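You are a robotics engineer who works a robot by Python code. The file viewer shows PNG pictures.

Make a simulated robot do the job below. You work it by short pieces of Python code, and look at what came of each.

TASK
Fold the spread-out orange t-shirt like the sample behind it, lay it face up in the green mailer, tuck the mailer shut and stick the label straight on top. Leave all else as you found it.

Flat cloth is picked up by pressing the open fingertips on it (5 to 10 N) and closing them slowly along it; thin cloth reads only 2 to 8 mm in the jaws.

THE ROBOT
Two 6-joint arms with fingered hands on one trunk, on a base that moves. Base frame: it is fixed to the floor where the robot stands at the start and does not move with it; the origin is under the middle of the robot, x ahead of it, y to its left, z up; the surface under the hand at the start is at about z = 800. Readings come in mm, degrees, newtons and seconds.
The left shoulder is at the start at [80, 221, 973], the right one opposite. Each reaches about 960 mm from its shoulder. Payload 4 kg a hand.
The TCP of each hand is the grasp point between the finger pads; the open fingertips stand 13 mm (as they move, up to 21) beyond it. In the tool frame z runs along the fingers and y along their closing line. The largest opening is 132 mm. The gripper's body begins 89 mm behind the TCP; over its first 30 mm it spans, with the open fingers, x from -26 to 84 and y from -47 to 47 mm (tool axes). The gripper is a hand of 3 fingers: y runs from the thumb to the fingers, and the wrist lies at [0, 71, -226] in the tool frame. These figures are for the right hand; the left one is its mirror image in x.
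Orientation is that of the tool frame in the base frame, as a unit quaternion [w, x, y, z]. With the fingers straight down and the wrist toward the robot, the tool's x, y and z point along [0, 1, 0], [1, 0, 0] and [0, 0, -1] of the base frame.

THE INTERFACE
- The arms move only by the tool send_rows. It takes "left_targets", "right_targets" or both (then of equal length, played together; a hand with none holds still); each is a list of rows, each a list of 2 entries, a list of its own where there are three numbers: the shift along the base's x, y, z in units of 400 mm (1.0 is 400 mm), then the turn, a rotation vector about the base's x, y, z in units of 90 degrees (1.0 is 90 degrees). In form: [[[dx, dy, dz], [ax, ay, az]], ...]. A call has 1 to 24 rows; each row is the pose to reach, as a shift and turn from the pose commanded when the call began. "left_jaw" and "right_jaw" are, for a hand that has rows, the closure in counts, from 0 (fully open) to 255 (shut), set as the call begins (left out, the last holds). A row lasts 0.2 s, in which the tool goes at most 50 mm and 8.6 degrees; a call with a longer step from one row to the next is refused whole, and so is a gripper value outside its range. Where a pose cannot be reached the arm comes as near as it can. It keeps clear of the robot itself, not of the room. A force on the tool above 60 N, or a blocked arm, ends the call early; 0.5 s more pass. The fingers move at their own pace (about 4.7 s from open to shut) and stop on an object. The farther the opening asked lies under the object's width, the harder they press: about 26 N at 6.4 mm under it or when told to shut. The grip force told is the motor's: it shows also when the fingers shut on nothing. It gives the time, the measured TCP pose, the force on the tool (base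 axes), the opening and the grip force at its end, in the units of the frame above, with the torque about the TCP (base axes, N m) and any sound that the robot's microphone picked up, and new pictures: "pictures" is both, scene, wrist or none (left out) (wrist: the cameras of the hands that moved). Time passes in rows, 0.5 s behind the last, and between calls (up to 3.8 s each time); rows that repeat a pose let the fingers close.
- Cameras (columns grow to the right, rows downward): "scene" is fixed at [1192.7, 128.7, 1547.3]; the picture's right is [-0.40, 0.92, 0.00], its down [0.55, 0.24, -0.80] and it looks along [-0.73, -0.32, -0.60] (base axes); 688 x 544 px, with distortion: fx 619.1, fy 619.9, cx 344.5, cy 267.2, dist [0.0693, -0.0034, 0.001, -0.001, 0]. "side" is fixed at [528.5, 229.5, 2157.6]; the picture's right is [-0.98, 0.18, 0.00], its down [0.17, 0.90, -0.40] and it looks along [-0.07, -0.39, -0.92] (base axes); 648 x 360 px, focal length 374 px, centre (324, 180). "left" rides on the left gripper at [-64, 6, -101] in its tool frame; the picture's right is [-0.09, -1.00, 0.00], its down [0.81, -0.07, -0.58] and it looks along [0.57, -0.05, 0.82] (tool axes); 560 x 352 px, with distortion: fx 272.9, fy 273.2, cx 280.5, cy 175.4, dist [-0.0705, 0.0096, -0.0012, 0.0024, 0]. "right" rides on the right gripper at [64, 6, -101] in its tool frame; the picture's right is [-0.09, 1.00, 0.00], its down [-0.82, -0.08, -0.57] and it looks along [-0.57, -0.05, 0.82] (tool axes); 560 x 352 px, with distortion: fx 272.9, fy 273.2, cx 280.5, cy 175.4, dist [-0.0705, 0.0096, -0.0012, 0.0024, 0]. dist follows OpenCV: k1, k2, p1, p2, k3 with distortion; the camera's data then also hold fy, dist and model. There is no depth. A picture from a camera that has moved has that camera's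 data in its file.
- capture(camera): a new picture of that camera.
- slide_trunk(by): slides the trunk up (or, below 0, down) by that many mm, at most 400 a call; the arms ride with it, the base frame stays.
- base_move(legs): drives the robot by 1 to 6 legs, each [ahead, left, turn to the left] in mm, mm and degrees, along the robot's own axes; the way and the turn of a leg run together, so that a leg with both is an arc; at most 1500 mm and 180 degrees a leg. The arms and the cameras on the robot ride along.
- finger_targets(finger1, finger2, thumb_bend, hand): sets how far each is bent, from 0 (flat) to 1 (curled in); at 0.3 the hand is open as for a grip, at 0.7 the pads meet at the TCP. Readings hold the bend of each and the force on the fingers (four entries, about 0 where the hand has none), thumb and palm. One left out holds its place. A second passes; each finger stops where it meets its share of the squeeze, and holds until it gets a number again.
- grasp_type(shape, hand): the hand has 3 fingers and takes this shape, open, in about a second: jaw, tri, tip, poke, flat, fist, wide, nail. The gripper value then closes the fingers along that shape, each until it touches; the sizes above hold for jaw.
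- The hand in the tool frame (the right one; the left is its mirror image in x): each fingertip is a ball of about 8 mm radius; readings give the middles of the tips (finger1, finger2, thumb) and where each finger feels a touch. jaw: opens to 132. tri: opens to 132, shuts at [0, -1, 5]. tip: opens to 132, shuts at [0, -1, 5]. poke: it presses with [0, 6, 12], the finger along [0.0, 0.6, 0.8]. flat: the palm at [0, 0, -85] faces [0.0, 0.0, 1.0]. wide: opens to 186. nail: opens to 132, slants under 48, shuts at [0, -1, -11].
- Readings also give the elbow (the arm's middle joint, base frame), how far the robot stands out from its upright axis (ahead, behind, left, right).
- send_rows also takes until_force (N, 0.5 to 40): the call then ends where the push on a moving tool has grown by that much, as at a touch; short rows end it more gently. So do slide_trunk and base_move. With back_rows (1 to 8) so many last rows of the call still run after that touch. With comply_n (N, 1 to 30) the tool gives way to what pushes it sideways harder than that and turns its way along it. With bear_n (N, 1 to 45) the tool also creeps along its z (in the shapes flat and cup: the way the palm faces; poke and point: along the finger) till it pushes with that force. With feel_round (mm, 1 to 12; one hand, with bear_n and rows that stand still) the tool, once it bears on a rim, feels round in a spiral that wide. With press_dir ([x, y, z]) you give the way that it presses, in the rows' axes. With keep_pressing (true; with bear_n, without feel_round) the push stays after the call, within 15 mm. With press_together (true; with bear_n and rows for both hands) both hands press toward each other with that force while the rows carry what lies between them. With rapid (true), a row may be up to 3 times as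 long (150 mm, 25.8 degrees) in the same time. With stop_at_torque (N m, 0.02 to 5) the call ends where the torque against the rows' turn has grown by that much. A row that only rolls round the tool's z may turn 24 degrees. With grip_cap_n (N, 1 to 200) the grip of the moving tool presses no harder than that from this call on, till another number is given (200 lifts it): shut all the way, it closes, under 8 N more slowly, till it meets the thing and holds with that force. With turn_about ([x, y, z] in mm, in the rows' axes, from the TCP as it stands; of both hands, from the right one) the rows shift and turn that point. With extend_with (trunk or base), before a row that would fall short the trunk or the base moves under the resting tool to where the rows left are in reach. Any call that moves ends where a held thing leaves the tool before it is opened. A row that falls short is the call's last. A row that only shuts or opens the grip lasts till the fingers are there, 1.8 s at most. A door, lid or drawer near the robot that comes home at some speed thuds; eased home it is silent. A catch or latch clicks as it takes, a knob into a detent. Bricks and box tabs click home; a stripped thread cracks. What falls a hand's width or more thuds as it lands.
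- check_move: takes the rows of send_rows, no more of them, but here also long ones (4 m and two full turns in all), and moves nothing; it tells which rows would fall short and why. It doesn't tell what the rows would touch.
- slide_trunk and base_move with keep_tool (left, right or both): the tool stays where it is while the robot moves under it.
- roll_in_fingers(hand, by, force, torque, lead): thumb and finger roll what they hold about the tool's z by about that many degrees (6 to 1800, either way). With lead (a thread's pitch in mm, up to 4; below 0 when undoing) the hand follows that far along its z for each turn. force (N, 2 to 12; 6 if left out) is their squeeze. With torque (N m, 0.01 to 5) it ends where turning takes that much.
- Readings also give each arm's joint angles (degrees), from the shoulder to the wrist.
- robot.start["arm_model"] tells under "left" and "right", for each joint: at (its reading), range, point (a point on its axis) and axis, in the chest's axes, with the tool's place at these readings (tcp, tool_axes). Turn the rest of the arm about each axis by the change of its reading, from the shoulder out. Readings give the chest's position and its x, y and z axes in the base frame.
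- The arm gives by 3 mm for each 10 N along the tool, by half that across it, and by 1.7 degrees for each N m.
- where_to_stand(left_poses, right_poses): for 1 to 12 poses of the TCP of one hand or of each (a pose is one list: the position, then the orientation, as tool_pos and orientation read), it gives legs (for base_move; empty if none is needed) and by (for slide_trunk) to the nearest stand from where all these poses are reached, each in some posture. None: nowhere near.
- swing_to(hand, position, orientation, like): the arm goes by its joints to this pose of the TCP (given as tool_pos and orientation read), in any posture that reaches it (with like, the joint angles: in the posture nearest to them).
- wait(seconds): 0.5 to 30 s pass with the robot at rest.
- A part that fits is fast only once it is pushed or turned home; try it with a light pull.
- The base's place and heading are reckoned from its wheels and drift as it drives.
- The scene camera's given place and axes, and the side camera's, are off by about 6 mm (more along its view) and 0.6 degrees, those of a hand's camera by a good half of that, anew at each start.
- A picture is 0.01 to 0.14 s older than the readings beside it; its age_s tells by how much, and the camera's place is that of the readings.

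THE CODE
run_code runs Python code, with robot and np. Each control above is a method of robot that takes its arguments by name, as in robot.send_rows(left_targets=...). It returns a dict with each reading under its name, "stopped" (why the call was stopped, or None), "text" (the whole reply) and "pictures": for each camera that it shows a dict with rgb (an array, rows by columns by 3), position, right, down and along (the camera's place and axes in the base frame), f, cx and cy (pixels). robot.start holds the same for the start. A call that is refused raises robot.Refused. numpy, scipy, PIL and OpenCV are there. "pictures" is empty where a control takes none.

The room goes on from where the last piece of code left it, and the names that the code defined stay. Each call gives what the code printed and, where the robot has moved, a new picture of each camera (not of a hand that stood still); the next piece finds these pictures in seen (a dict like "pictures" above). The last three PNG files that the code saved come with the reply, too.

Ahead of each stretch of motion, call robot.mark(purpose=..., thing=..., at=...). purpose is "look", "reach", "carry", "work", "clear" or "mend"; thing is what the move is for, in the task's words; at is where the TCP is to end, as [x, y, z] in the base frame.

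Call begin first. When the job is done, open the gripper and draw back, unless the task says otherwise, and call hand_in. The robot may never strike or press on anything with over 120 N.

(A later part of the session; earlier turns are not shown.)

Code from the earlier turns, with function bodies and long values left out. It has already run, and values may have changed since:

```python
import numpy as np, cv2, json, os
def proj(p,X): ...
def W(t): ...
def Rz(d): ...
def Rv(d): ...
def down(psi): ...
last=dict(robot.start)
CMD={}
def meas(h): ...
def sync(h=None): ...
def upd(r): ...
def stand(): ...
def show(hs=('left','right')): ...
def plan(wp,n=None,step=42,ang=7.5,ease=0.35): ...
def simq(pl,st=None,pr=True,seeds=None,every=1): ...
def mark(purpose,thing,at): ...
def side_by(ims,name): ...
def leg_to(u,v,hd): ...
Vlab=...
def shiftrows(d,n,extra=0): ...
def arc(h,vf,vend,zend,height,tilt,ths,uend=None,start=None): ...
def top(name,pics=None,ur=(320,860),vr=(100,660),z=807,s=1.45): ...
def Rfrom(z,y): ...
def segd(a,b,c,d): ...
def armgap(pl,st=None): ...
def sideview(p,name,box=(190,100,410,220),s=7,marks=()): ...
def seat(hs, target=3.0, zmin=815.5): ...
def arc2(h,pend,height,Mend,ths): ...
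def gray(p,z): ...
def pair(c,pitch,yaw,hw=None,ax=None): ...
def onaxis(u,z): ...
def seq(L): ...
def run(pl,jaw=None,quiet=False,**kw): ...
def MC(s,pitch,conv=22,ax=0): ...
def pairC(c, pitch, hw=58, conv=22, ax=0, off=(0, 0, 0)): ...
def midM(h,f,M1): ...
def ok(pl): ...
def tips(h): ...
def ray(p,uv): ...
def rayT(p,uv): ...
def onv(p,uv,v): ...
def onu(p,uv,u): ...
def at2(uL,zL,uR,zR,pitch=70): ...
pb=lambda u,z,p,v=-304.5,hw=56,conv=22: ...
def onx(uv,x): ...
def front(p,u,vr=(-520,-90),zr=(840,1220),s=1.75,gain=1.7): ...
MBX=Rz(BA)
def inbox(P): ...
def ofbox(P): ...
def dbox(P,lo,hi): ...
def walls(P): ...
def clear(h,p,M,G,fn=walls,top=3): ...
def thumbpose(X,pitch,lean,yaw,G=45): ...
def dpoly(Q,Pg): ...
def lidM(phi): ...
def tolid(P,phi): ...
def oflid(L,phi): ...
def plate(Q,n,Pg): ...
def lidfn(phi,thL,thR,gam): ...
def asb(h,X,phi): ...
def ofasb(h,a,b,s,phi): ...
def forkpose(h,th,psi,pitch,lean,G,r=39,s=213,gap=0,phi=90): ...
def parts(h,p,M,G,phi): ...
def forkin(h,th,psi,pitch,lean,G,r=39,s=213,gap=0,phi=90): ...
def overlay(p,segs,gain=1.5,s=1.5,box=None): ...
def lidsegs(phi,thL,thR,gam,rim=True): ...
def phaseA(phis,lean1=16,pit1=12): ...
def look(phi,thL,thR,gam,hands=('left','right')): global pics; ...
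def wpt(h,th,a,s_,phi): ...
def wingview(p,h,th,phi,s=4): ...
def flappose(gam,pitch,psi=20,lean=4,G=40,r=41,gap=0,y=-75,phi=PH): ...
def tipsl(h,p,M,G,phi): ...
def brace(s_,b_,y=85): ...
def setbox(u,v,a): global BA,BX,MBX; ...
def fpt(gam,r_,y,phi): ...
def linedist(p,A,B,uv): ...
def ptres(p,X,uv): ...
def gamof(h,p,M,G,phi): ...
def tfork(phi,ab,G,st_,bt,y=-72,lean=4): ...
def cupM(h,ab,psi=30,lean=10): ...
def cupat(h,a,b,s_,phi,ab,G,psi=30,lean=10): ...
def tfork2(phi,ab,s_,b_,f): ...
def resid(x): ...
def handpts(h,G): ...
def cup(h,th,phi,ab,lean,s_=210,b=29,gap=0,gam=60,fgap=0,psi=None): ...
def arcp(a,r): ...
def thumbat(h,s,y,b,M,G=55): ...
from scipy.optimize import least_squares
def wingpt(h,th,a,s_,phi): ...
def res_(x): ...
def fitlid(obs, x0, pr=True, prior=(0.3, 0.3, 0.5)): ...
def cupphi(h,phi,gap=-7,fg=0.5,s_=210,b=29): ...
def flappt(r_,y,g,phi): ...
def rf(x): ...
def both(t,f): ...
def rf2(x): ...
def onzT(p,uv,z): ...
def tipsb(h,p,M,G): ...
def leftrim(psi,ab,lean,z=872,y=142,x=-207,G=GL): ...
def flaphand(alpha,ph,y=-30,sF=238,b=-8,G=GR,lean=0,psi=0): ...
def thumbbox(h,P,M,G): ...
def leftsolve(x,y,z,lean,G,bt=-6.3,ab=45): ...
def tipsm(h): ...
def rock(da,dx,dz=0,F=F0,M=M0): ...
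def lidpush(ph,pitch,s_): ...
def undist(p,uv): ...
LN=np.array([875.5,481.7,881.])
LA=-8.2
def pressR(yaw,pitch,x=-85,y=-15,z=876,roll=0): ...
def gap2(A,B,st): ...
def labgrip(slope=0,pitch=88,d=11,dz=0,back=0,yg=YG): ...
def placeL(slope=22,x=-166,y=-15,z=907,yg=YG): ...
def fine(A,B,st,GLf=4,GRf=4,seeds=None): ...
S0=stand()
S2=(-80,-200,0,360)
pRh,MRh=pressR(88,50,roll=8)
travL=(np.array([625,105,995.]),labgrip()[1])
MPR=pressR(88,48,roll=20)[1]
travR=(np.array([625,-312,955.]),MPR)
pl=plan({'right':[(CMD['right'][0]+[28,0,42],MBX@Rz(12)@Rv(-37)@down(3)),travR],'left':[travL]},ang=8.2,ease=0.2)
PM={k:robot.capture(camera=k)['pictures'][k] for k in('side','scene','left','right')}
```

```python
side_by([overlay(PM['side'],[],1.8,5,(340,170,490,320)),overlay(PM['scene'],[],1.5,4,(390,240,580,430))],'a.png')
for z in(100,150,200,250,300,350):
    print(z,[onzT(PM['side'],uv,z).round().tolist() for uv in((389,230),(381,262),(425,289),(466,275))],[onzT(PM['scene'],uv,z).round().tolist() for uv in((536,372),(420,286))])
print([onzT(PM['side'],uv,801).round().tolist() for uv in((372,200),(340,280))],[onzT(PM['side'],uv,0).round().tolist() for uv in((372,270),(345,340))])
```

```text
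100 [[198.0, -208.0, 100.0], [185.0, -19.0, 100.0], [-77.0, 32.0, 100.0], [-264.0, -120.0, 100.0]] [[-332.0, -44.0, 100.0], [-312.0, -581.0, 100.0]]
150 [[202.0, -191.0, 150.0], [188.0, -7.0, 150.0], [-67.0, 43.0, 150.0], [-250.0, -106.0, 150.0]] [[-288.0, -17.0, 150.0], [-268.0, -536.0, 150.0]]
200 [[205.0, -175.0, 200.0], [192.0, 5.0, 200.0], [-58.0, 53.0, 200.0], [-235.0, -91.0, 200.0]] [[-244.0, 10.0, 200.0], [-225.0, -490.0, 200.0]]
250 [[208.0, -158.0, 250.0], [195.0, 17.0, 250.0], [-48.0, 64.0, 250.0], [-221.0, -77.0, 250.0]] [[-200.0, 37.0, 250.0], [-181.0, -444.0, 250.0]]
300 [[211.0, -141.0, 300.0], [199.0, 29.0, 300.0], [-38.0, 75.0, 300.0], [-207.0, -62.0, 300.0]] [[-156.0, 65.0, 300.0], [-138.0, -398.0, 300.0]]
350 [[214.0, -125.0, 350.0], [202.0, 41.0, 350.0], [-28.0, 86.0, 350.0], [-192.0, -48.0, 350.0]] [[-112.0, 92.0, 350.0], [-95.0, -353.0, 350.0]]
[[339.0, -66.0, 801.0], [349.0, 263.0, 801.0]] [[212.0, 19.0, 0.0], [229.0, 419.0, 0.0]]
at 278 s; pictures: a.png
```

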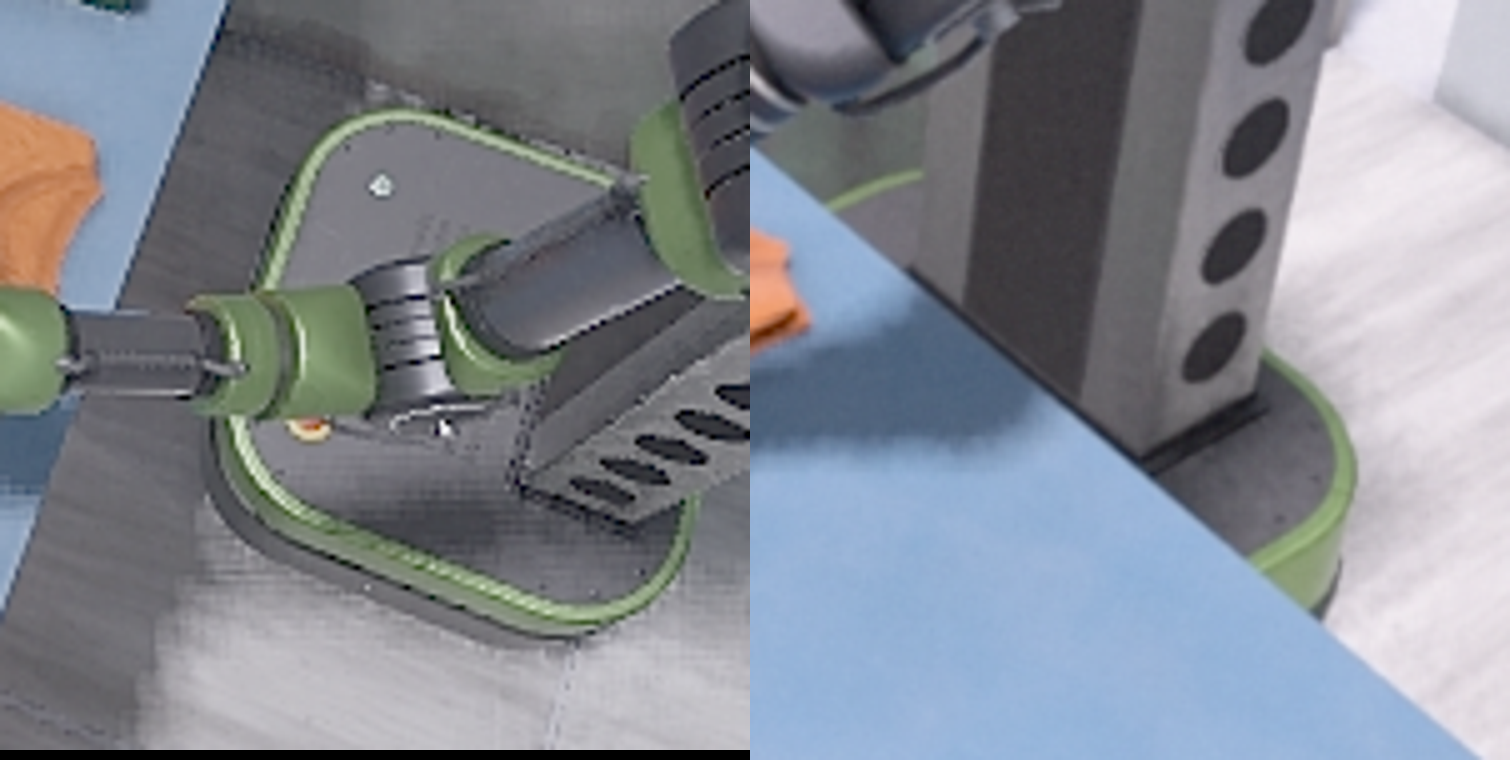

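```python
mark('reach','label',labgrip()[0])
r=upd(robot.base_move(legs=[leg_to(25,245,0)])); sync(); show()
PN={k:robot.capture(camera=k)['pictures'][k] for k in('side','scene','left','right')}
def labsegs(N=None,A=None,w=76,l=114):
    N=LN if N is None else N; Mz=Rz(LA if A is None else A); P=[N+Mz@np.array(x,float) for x in((0,w/2,0),(l,w/2,0),(l,-w/2,0),(0,-w/2,0))]
    return [(P[i],P[(i+1)%4]) for i in range(4)]
uv=proj(PN['left'],W(np.array([[930.,475,881]])))[0]; print(uv)
overlay(PN['left'],labsegs(),1.5,6,(int(uv[0]-75),int(uv[1]-75),int(uv[0]+75),int(uv[1]+75))).save('a.png')
```

```text
left p [676.8 542.1 995.1] y [ 0.03 -0.02  1.  ] z [ 0.86 -0.5  -0.03] F [ 2.8 -1.8 -1.1] gap 33.6 gf 0.0 q [ 26   9 104  39 -84 -51]
right p [676.2 126.5 953.4] y [-0.36  0.62  0.69] z [-0.02  0.74 -0.67] F [-0.2  1.1 -1.1] gap 5.1 gf 0.0 q [   2   31   85   10 -104 -104]
stopped: None | clock 280.8 | stand [2.300e+01 2.418e+02 2.000e-01 3.622e+02]
[351.85687568 111.59126167]
at 281 s; pictures: scene, right, left, side, a.png
```

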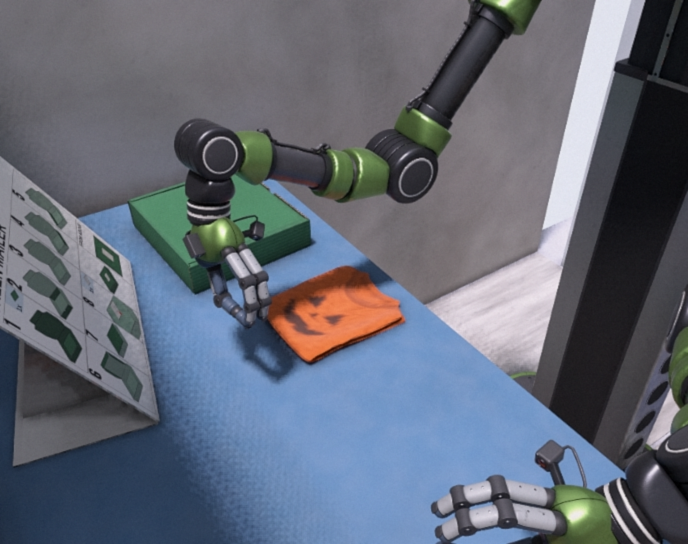

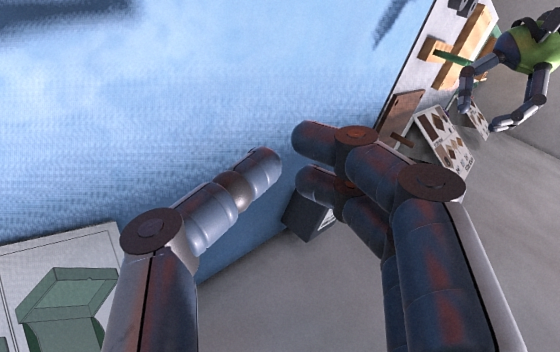

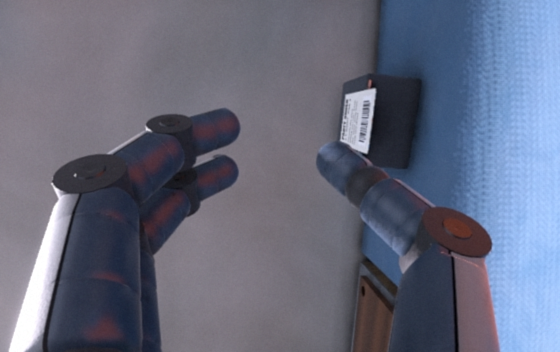

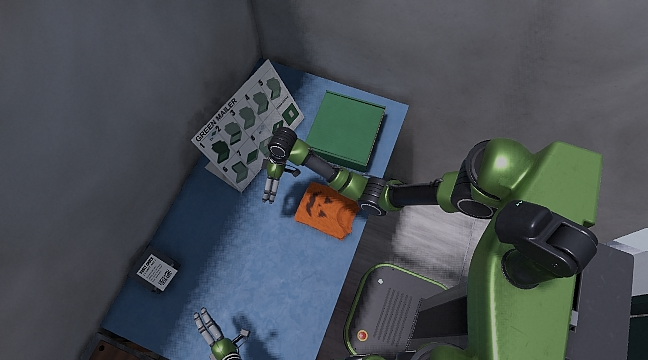

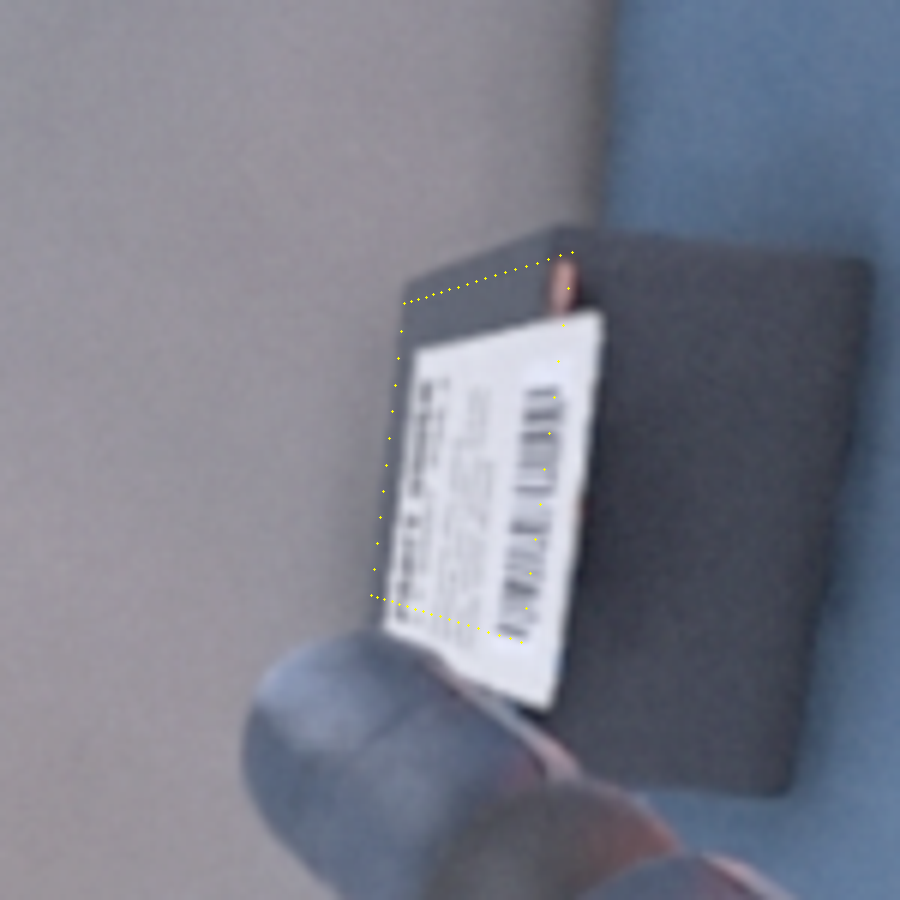

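```python
def labcorners(x,w=76,l=114):
    Mz=Rz(x[3]); return [x[:3]+Mz@np.array(c,float) for c in((0,w/2,0),(l,w/2,0),(l,-w/2,0),(0,-w/2,0))]   # NL,FL,FR,NR
def fitlab(views,free=False,zprior=0.3):
    def res(x):
        C=labcorners(x,*(x[4:6] if free else ())); o=[]
        for p,uvs in views:
            for c,uv in zip(C,uvs):
                if uv is not None: o+=list(proj(p,W(c[None]))[0]-uv)
        return np.r_[o,zprior*(x[2]-881)]
    f=least_squares(res,list(LN)+[LA]+([76,114] if free else [])); print(f.x.round(1),res(f.x).round(1)); return f.x
V1=(PN['left'],[(367.3,153.5),(339.3,140.5),(344.5,93.7),(376.0,87.5)])
x=fitlab([V1]); x2=fitlab([V1],free=True,zprior=3)
LN=x[:3].copy(); LA=x[3]
pre=labgrip(back=75,dz=42)
pl=plan({'left':[pre]}); print(pre[0].round(),len(pl['left'])); simq({'left':[pre,labgrip(),labgrip(30,d=20,dz=60)]})
if ok(pl):
    r=run(pl)
    PO={k:robot.capture(camera=k)['pictures'][k] for k in('side','left','right')}
    uv=proj(PO['left'],W((LN+[40,0,0])[None]))[0]; print(uv)
    overlay(PO['left'],labsegs(),1.5,5,(230,20,430,250)).save('a.png')
```

```text
[866.  494.8 878.7  -8.8] [-1.1  0.   0.5  1.5  1.2 -1.1 -0.5 -0.3 -0.7]
[857.9 496.  881.   -8.8  72.9 120. ] [-0.2 -0.4 -0.4  0.5  0.1 -0.3  0.3  0.3 -0. ]
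[812. 532. 921.] 4
l 0 [812 532 921] q [ 19  28  65  39 -64 -59] e0 m51 elb [ 297  532 1021] wr [621 646 999]
l 1 [877 493 879] q [ 14  43  31  46 -46 -69] e0 m29 elb [ 376  531 1087] wr [685 607 957]
l 2 [886 492 939] q [ 11  56  32  21 -80 -40] e0 m30 elb [ 426  528 1157] wr [ 760  596 1110]
left p [812.1 532.9 920.4] y [ 0.03 -0.02  1.  ] z [ 0.86 -0.51 -0.03] F [ 1.9 -2.1 -0.3] gap 33.6 gf 0.0 q [ 19  27  66  40 -63 -59]
stopped: None | clock 282.3 | stand [2.340e+01 2.437e+02 2.000e-01 3.623e+02]
[327.37531874 113.47354927]
at 282 s; pictures: scene, left, side, a.png
```

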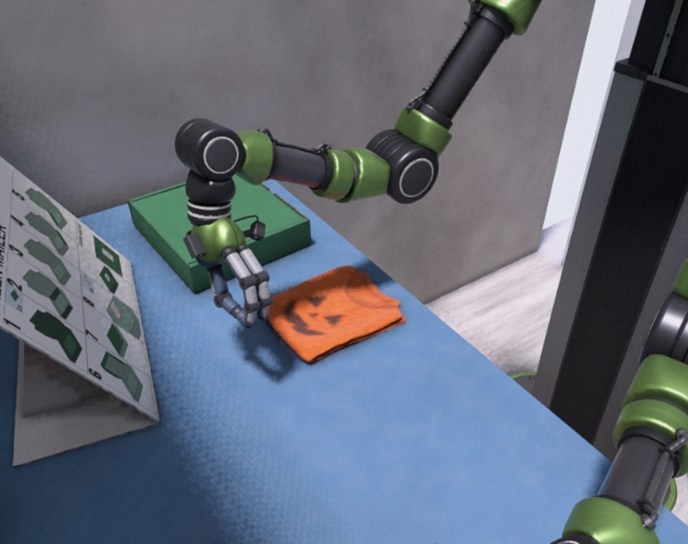

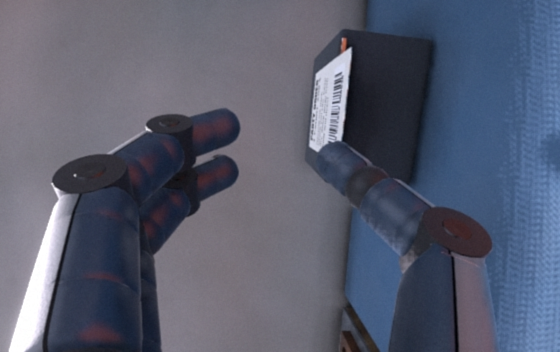

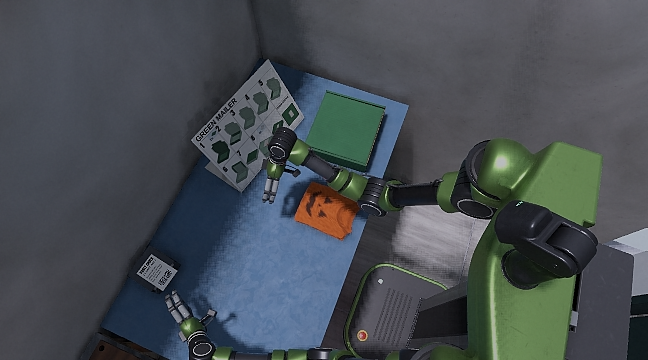

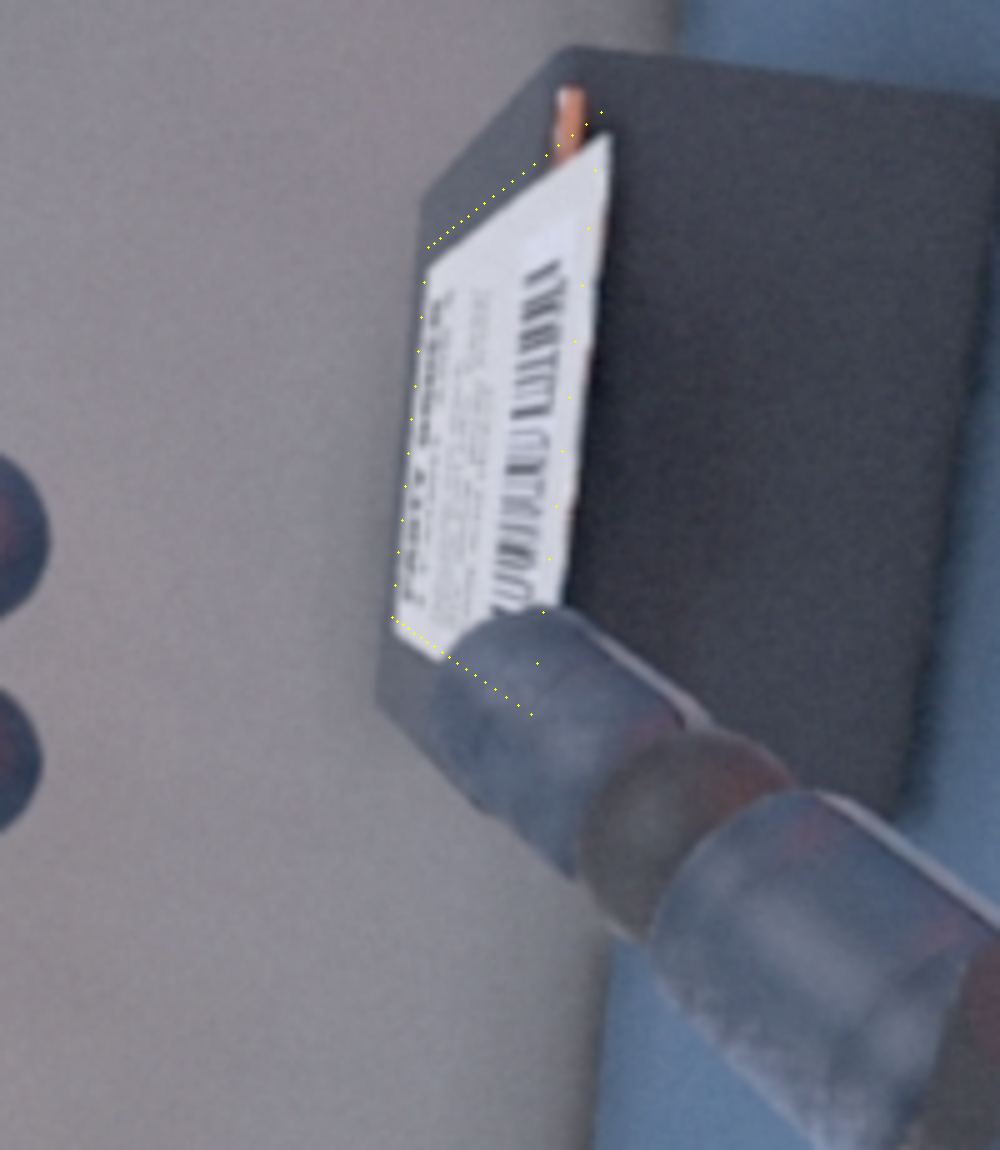

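```python
V2=(PO['left'],[None,(308.3,145.9),(314.9,73.1),(351.7,46.5)])
x=fitlab([V1,V2],free=True,zprior=0.02); xf=fitlab([V1,V2],zprior=0.02)
def tri2(views):
    f=least_squares(lambda X:np.concatenate([proj(p,W(X[None]))[0]-uv for p,uv in views]),[880,480,880.]); return f.x,f.fun
Mz=Rz(x[3])
for nm,a,b in(('NR',(376.0,87.5),(351.7,46.5)),('FR',(344.5,93.7),(314.9,73.1)),('FL',(339.3,140.5),(308.3,145.9)),('bar',(369.7,79.2),(343.9,37.5)),('top',(369.8,73.2),(343.5,28.5)),('bot',(421.2,78.5),(434,39))):
    X,e=tri2([(PN['left'],a),(PO['left'],b)]); print(nm,X.round(1),((X-x[:3])@Mz).round(1),e.round(1))
# overhang from the top view of the earlier picture
for nm,uv in(('NL',(55,410)),('NR',(468,750)),('FR',(806,515)),('FL',(490,248)),('barR front',(608,745)),('barR back',(633,720)),('barL front',(105,322)),('barL back',(135,305))):
    print(nm,((onzT(Vlab,(122+uv[0]/7-.5,19+uv[1]/7-.5),880.5)-[875.5,481.7,880.5])@Rz(-8.2)).round(1))
```

```text
[875.5 494.1 874.3  -8.2  78.  124.8] [-0.5  0.5 -0.4  2.1 -0.   0.6 -0.2  0.4  0.4 -1.9  0.5  0.2  0.  -0.6
 -0.1]
[871.4 494.7 876.4  -8. ] [-0.8  0.1  0.9  2.6  1.4  0.8 -0.7  0.9  0.9 -1.2  1.2 -0.8 -1.3 -0.8
 -0.1]
NR [873.4 454.4 873.1] [  3.5 -39.6  -1.2] [-0.4  0.2  0.2 -0.1]
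FR [993.4 437.4 874.8] [124.8 -39.4   0.4] [-0.3  0.3  0.2 -0.2]
FL [996.3 515.8 876.2] [116.6  38.6   1.8] [-0.1  2.3  0.1 -1.6]
bar [896.9 438.5 872.2] [ 29.1 -52.   -2.1] [-0.3  0.1  0.2 -0.1]
top [899.5 430.5 872.2] [ 32.7 -59.6  -2.2] [-0.6  0.3  0.4 -0.2]
bot [898.  430.5 800. ] [ 31.3 -59.8 -74.4] [ 1.5  0.4 -0.9 -0.2]
NL [ 0.2 35.2  0. ]
NR [  1.4 -38.1   0. ]
FR [116.9 -37.5   0. ]
FL [114.8  38.2   0. ]
barR front [ 23.1 -49.7   0. ]
barR back [ 32. -49.   0.]
barL front [22.6 46.4  0. ]
barL back [30.6 47.8  0. ]
at 282 s; pictures: none, as the robot has not moved
```

```python
LN=np.array([878.0,493.6,873.8]); LA=-8.1
a=labgrip(d=7.5,back=45,dz=8); b=labgrip(d=7.5,back=27,dz=0)
pl=plan({'left':[a,b]},n=4)
mark('reach','label',labgrip(d=7.5)[0])
r=run(pl)
PP={k:robot.capture(camera=k)['pictures'][k] for k in('side','left','right')}
overlay(PP['left'],labsegs(w=79,l=120),1.5,4,(190,0,430,290)).save('a.png')
uv=proj(PP['side'],W(LN[None]))[0]; overlay(PP['side'],[],1.6,12,(int(uv[0]-45),int(uv[1]-45),int(uv[0]+35),int(uv[1]+35))).save('b.png')
```

```text
left p [861.8 507.7 872.7] y [ 0.03 -0.01  1.  ] z [ 0.86 -0.5  -0.03] F [ 2.5 -1.3 -1.3] gap 33.6 gf 0.0 q [ 15  38  38  45 -49 -68]
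stopped: None | clock 283.6 | stand [2.400e+01 2.436e+02 2.000e-01 3.622e+02]
at 284 s; pictures: scene, left, side, a.png, b.png
```

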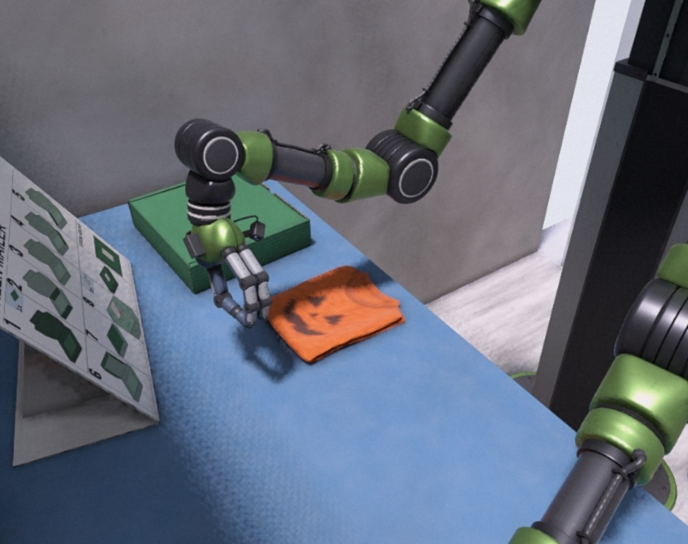

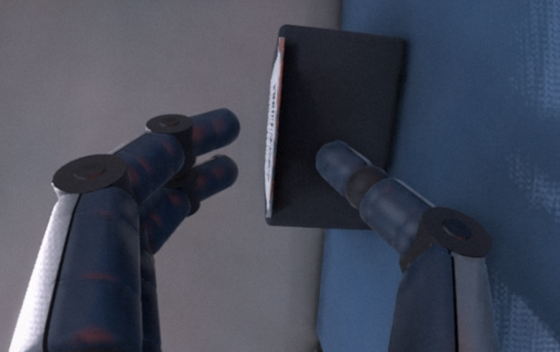

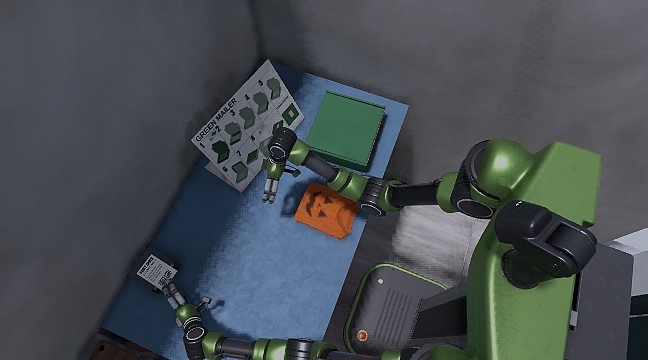

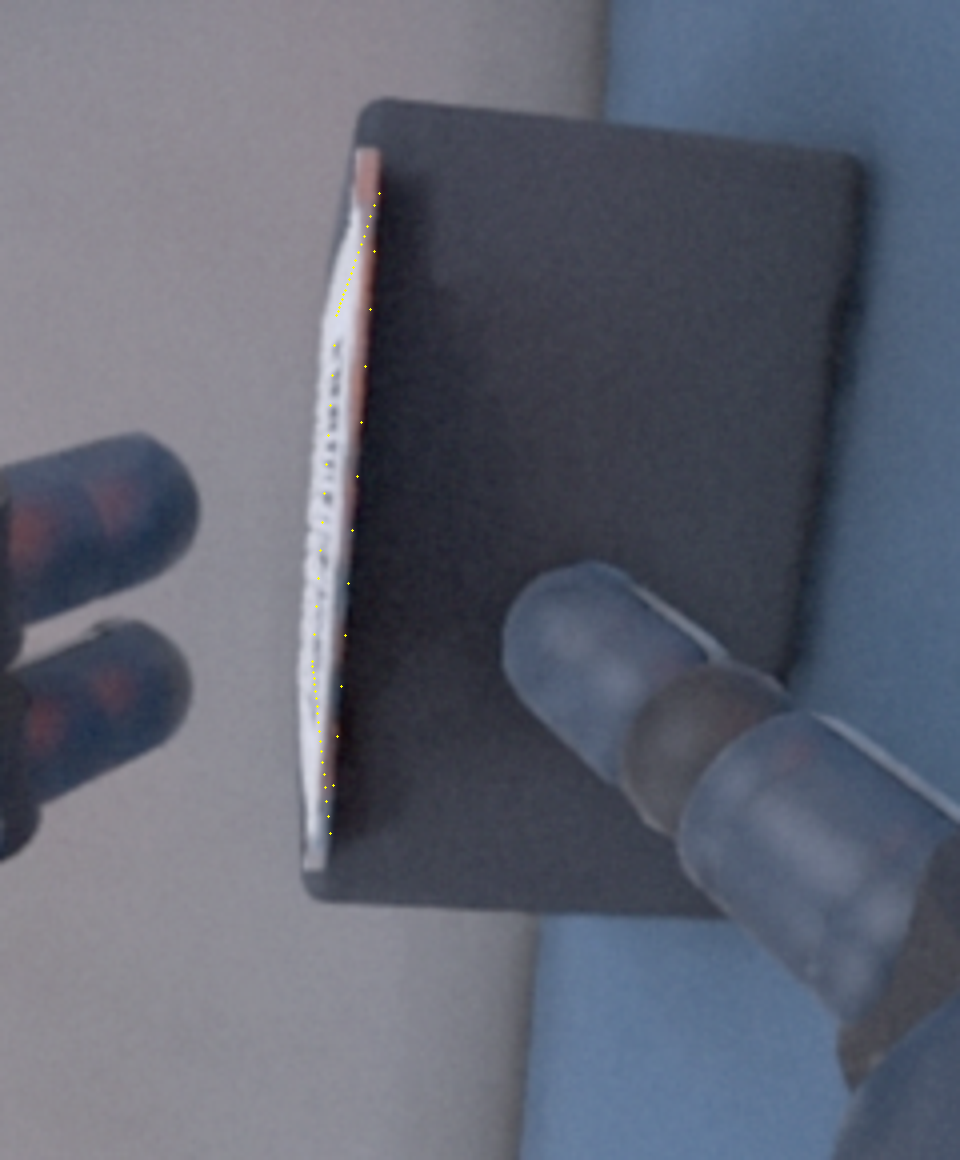

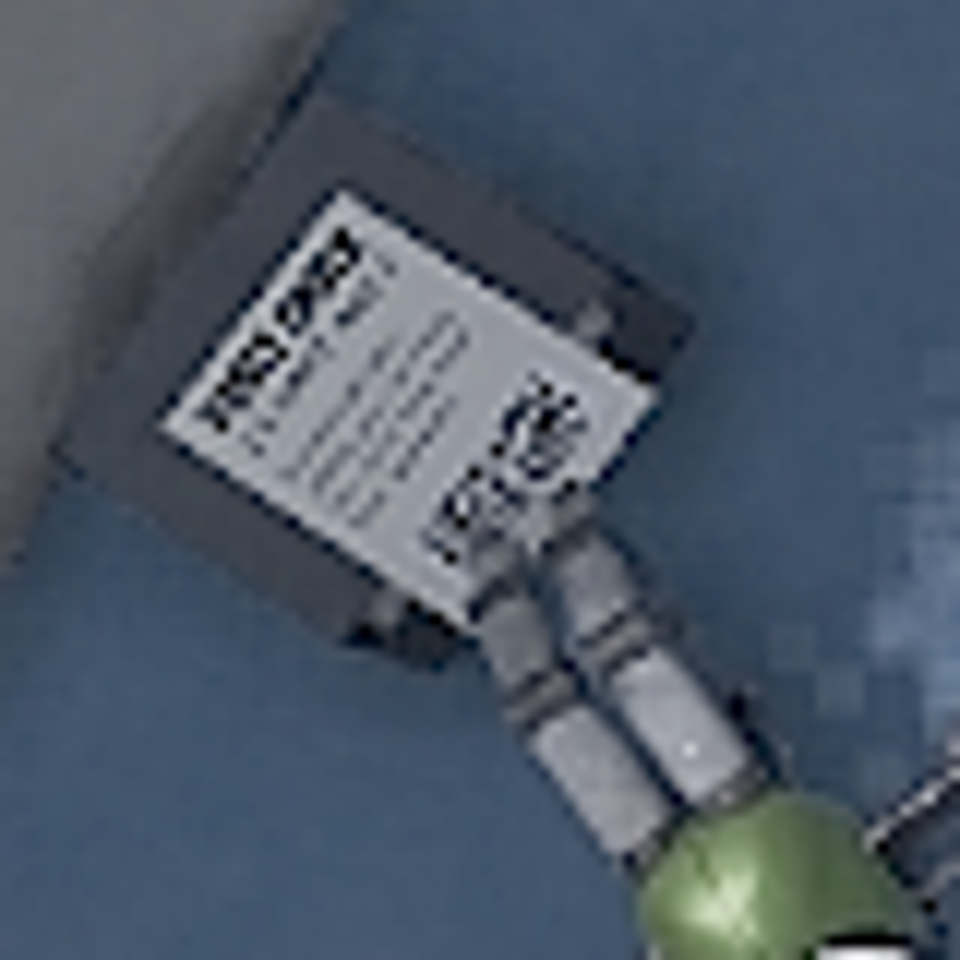

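```python
for nm,a,b,c in(('NR',(376.0,87.5),(351.7,46.5),(278.8,51.5)),('FR',(344.5,93.7),(314.9,73.1),(270.3,79)),('bar',(369.7,79.2),(343.9,37.5),(281.5,37)),('bot',(421.2,78.5),(434,39),(405.5,39))):
    X,e=tri2([(PN['left'],a),(PO['left'],b),(PP['left'],c)]); X2,e2=tri2([(PO['left'],b),(PP['left'],c)]); print(nm,X.round(1),((X-LN)@Rz(LA)).round(1),e.round(1),'|',((X2-LN)@Rz(LA)).round(1),e2.round(1))
X,e=tri2([(PN['left'],(367.3,153.5)),(PP['left'],(267.5,208))]); print('NL',((X-LN)@Rz(LA)).round(1),e.round(1))
# check of the hand camera against its own fingertips
for t in tipsm('left'): print(proj(PP['left'],W(t[None]))[0].round(1))
# side camera: fingertips against the label's corners
uv0=proj(PP['side'],W(LN[None]))[0]; ox,oy=int(uv0[0]-45),int(uv0[1]-45)
C=[onzT(PP['side'],(ox+a/12-.5,oy+b/12-.5),876) for a,b in((658,398),(343,190),(158,428))]; print(np.round(C,1))
tz=tipsm('left'); p,M=meas('left')
for nm,uv,loc in(('f1 dip',(570,520),(-12,33,-20)),('f2 dip',(503,592),(12,33,-20)),('f1 pip',(622,645),(-12,43,-50)),('f2 pip',(547,700),(12,43,-50))):
    X=p+M@np.array(loc,float); print(nm,(onzT(PP['side'],(ox+uv[0]/12-.5,oy+uv[1]/12-.5),X[2]+8)-X).round(1))
```

```text
NR [863.9 459.  876.5] [ -9.1 -36.3   2.7] [-0.1  2.1 -0.5  0.8  0.4 -1.3] | [-11.4 -35.5   3. ] [ 0.1  1.1 -0.1 -0.8]
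FR [984.9 439.9 876.8] [113.4 -38.1   3. ] [ 0.   0.7 -0.2 -0.3  0.2 -0.1] | [111.  -37.6   3.2] [-0.  -0.2  0.   0.2]
bar [890.8 441.6 874.4] [ 20.  -49.7   0.6] [-0.1  1.2 -0.4  0.3  0.3 -0.8] | [ 17.7 -48.9   0.9] [ 0.   0.6 -0.  -0.4]
bot [893.7 433.3 803.3] [ 24.  -57.5 -70.5] [ 0.9  1.5 -1.7  0.7  0.9 -1.1] | [  6.2 -51.8 -61.3] [ 0.   1.  -0.  -0.7]
NL [-7.7 37.1  2.6] [-0.4 -0.7  0.2  0.3]
[224.6 128. ]
[226.4 171.8]
[338.1 161.9]
[[870.1 446.4 876. ]
 [984.4 427.9 876. ]
 [996.6 504.9 876. ]]
f1 dip [ 19.9 -22.6   8. ]
f2 dip [ 14.9 -20.4   8. ]
f1 pip [ 11.3 -14.6   8. ]
f2 pip [ 10.5 -15.8   8. ]
at 284 s; pictures: none, as the robot has not moved
```

```python
V3=(PP['left'],[(267.5,208),None,(270.3,79),(278.8,51.5)])
V1b=(PN['left'],[(367.3,153.5),None,(344.5,93.7),(376.0,87.5)])
def labcorners(x,w=77,l=116):
    Mz=Rz(x[3]); return [x[:3]+Mz@np.array(c,float) for c in((0,w/2,0),(l,w/2,0),(l,-w/2,0),(0,-w/2,0))]
xa=fitlab([V1b,V2,V3],zprior=0.02); xb=fitlab([V1b,V2,V3],free=True,zprior=0.02); xc=fitlab([V3],zprior=0.001)
LN=np.array([870.5,495.3,876.3]); LA=-8.5
g=labgrip(d=8)
pl=plan({'left':[g]},n=3); print(g[0].round(1))
r=run(pl)
print(last['left_finger forces'],((tipsm('left')-LN)@Rz(LA)).round(1).tolist())
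PQ={k:robot.capture(camera=k)['pictures'][k] for k in('side','left','right')}
overlay(PQ['left'],labsegs(w=77,l=116),1.5,4,(190,0,430,290)).save('a.png')
overlay(PQ['side'],[],1.6,12,(ox,oy,ox+80,oy+80)).save('b.png')
```

```text
[874.7 494.7 876.   -8.1] [-1.6  0.5  0.6  0.9 -1.5  1.1  0.4 -0.9  0.6 -0.1 -2.3  0.4  0.6  1.3
  1.1  0.2  1.  -2.  -0.1]
[871.8 494.9 876.4  -8.1  75.1 116.9] [-0.9 -0.1  0.8  1.2 -0.8  1.6  0.5 -1.9  0.6  0.2 -1.5  0.6  0.2  1.
  0.7  0.6  0.5 -1.8 -0.1]
[877.4 494.8 876.3  -8.5] [-0.2 -0.   0.7  0.1 -0.1 -0.  -0. ]
[878.4 494.1 876.3]
left p [878.6 494.5 876.3] y [ 0.03 -0.01  1.  ] z [ 0.86 -0.51 -0.03] F [ 2.4 -1.9 -0.3] gap 33.6 gf 0.0 q [ 14  43  30  47 -46 -70]
stopped: None | clock 285.4 | stand [2.400e+01 2.436e+02 2.000e-01 3.622e+02]
[0.0, 0.0, 0.1, 0.0, 0.0, 0.1] [[8.9, -12.7, 25.0], [19.0, 8.7, 24.7], [10.3, -1.1, -26.4]]
at 285 s; pictures: scene, left, side, a.png, b.png
```

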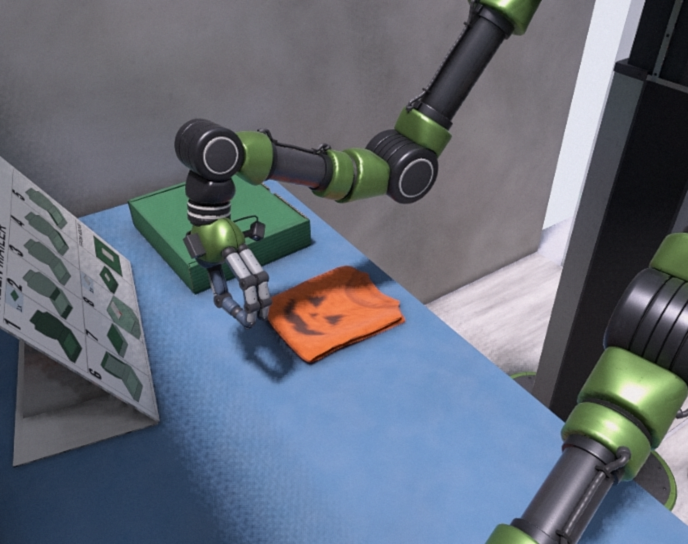

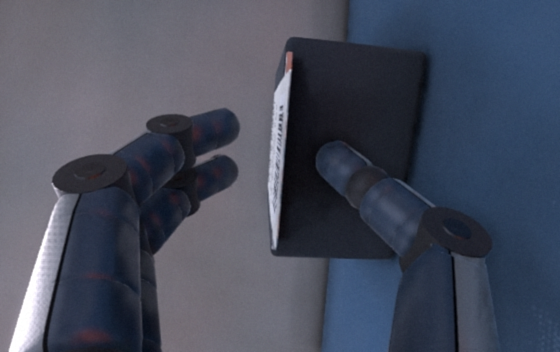

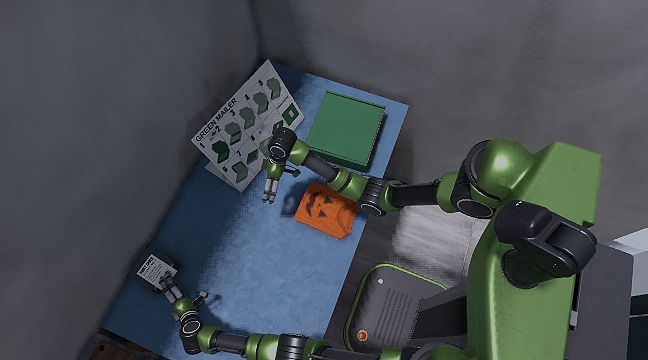

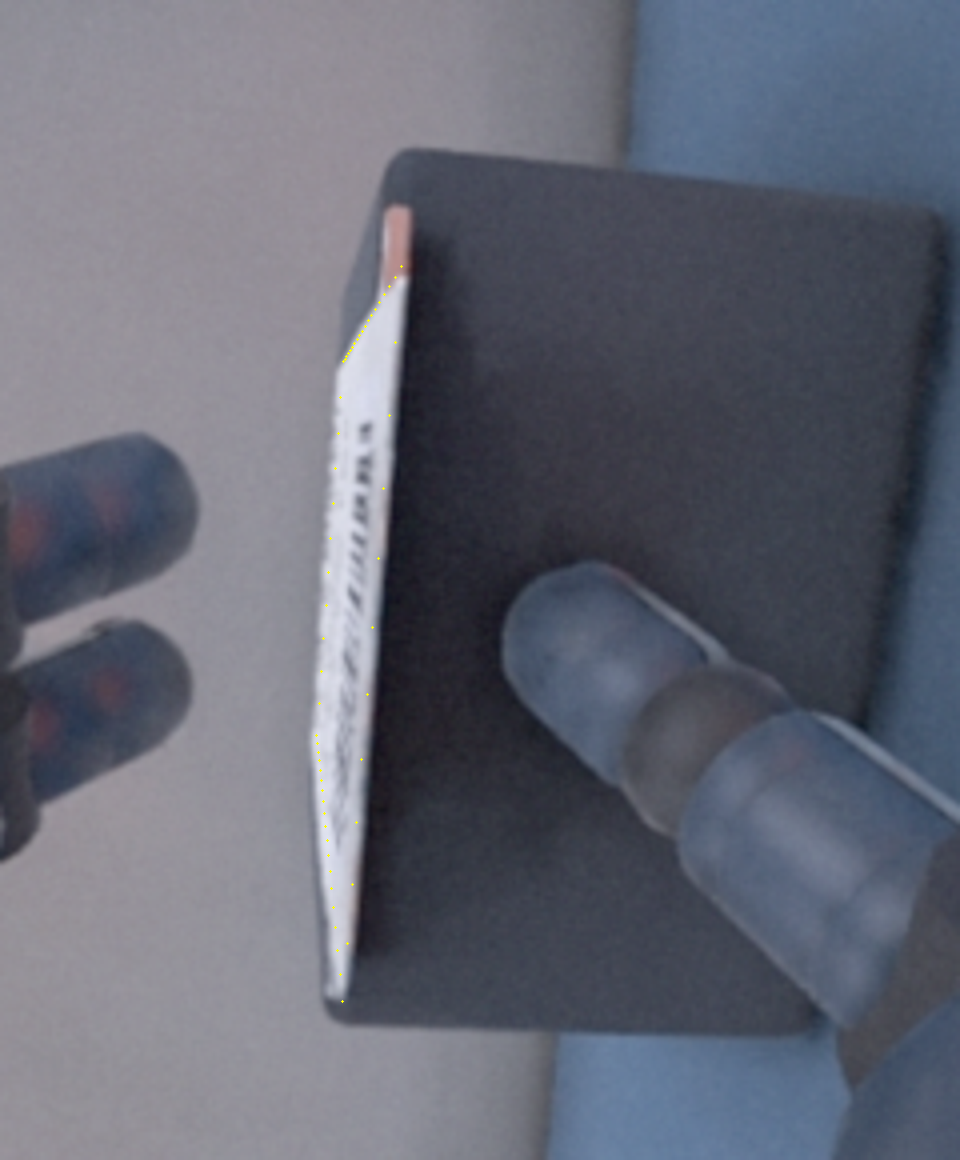

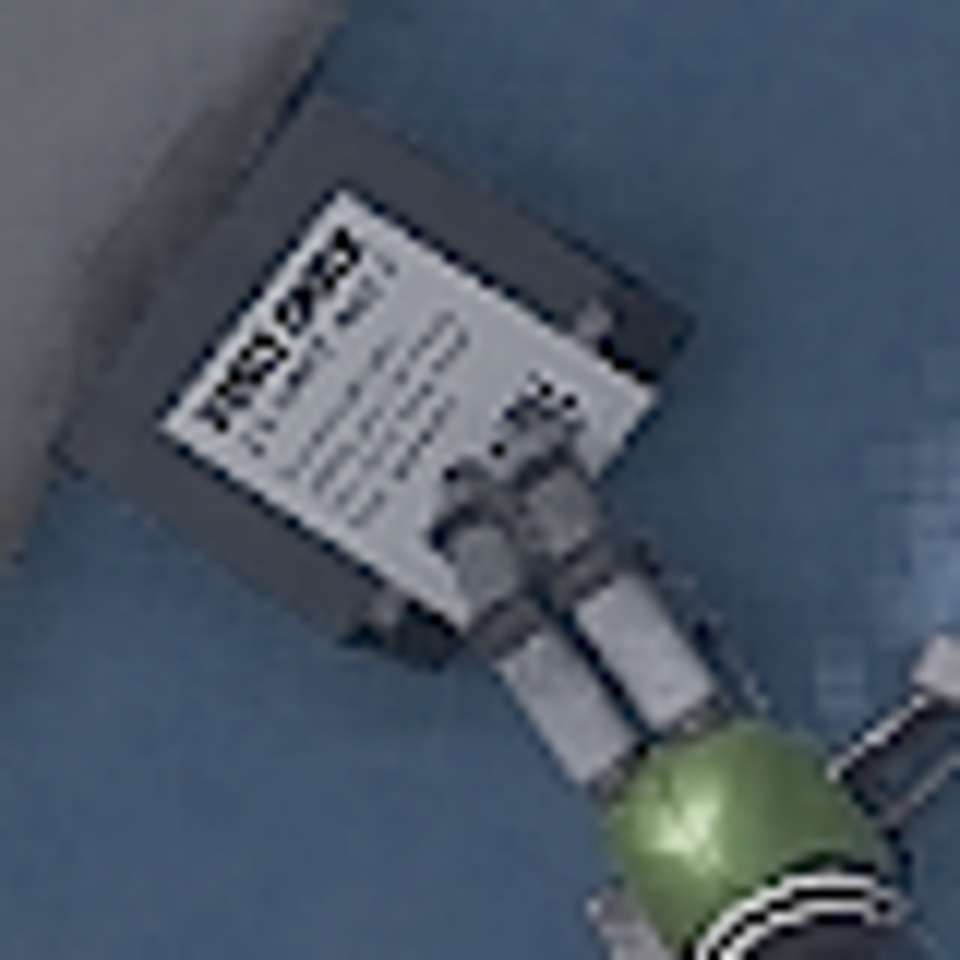

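```python
g=labgrip(d=10.3)
mark('reach','label',g[0])
r=run({'left':[g]*7},jaw={'left':255},grip_cap_n=8)
print(last['left_finger forces'],last['left_touch'],last['left_fingertips'],((tipsm('left')-LN)@Rz(LA)).round(1).tolist())
PR={k:robot.capture(camera=k)['pictures'][k] for k in('side','left','right')}
overlay(PR['left'],[],1.5,4,(160,0,430,290)).save('a.png')
```

```text
left p [881.2 493.8 876.2] y [ 0.03 -0.01  1.  ] z [ 0.86 -0.51 -0.03] F [ 4.1 -2.2 -0.2] gap 0.0 gf 8.5 q [ 14  44  28  48 -45 -71]
stopped: None | clock 287.3 | stand [2.440e+01 2.434e+02 2.000e-01 3.622e+02]
[2.5, 4.1, 0.0, 0.1, 2.6, 0.0] [[-10.5, -0.2, 4.1], [11.0, -0.4, 5.3], [0.0, -0.9, 3.3]] [[-12.6, 7.0, 5.0], [11.5, 6.6, 5.2], [0.1, -8.1, 3.3]] [[10.9, -13.5, 6.8], [20.2, 8.7, 6.3], [13.7, -1.0, -8.3]]
at 287 s; pictures: scene, left, side, a.png
```

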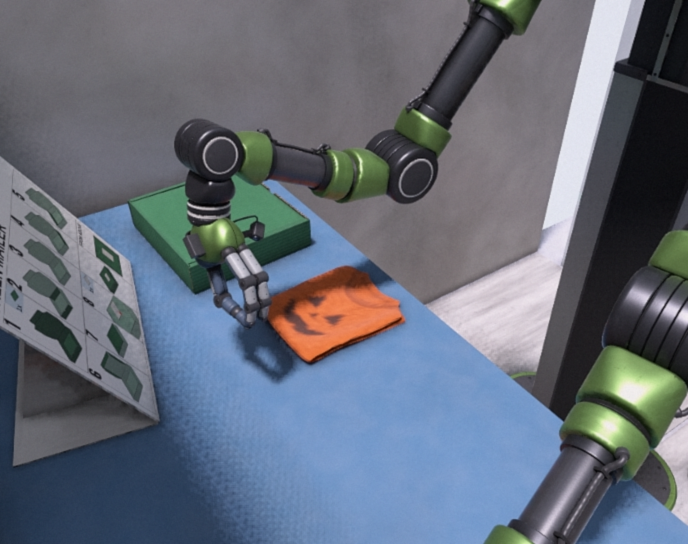

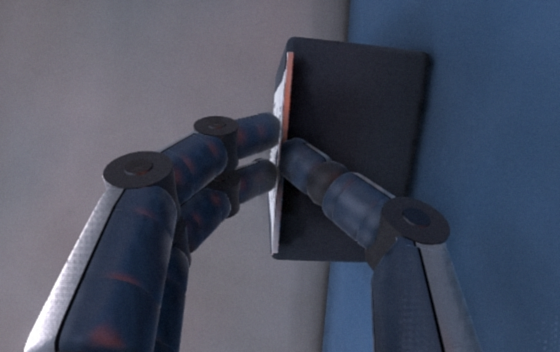

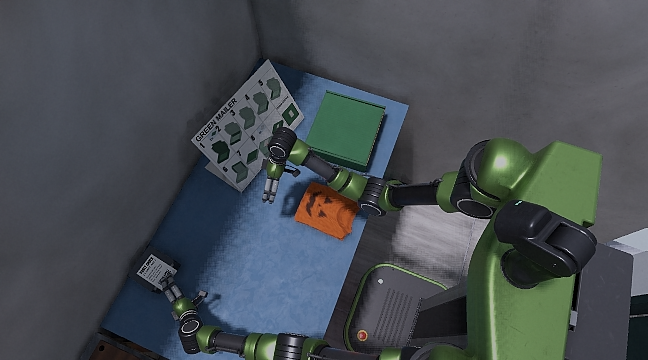

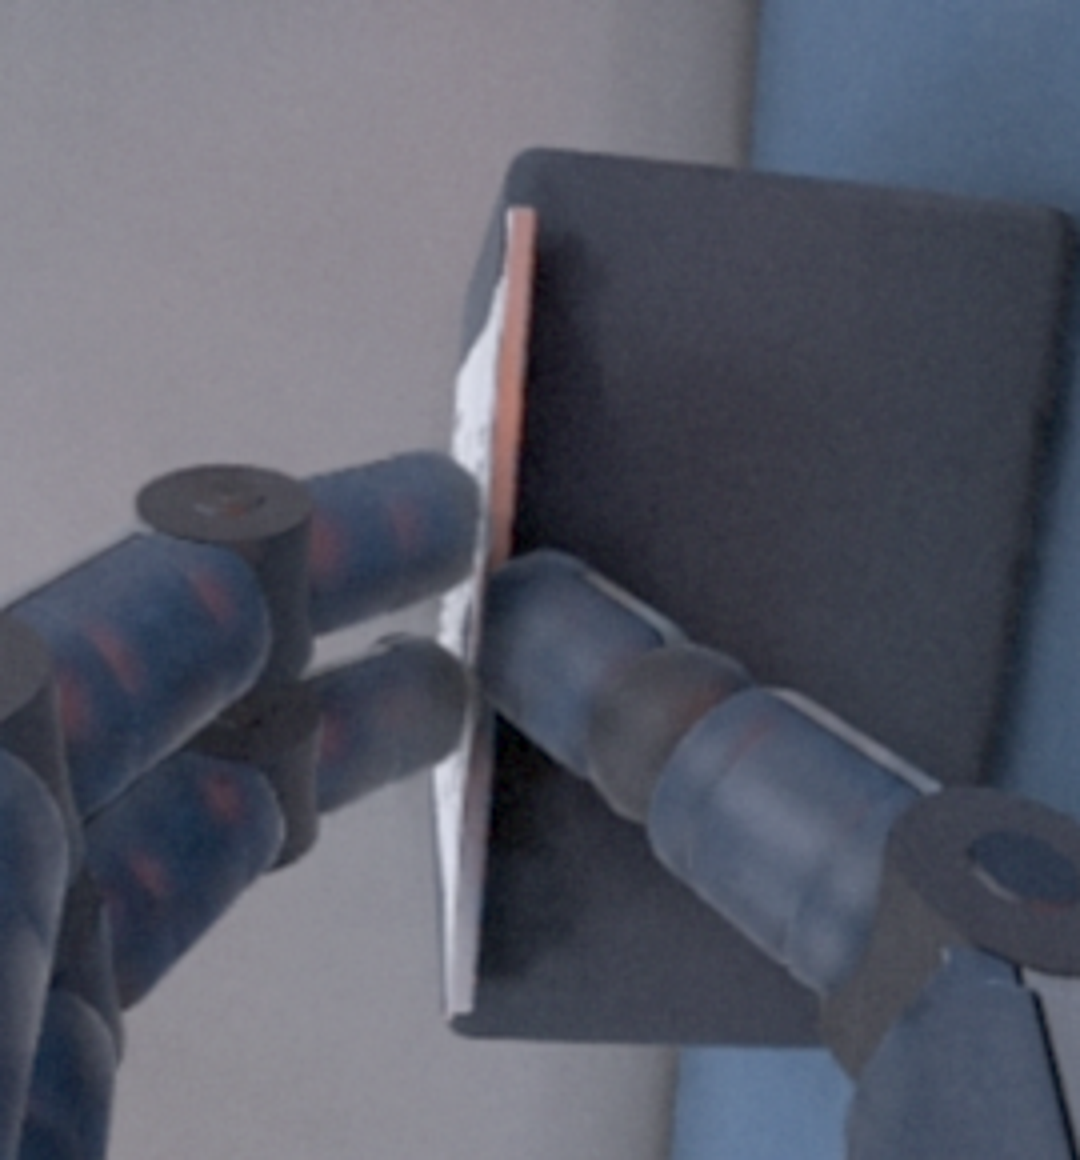

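```python
def peel(h,slope): return labgrip(slope,d=10.3+0.25*h,dz=h)
pl={'left':[peel(*a) for a in((2,6),(5,12),(10,18),(16,23),(23,26),(30,28))]}
mark('work','label',peel(70,24)[0])
if ok(pl):
    r=run(pl,until_force=7)
    print(last['left_finger forces'],last['left_touch'])
    PS={k:robot.capture(camera=k)['pictures'][k] for k in('side','left','right')}
    side_by([overlay(PS['left'],[],1.5,3,(150,0,500,352)),overlay(PS['side'],[],1.6,9,(ox,oy,ox+80,oy+80))],'a.png')
```

```text
left p [887.8 494.2 906.8] y [ 0.49 -0.08  0.87] z [ 0.74 -0.49 -0.47] F [ 1.3 -0.9 -0.9] gap 0.0 gf 8.3 q [ 11  56  26  22 -72 -43]
stopped: None | clock 290.1 | stand [2.430e+01 2.437e+02 2.000e-01 3.622e+02]
[3.4, 3.2, 0.0, 0.0, 6.4, 0.0] [[-11.5, 0.0, 3.9], [10.7, -0.6, 5.1], [-0.3, 0.1, 3.6]]
at 290 s; pictures: scene, left, side, a.png
```

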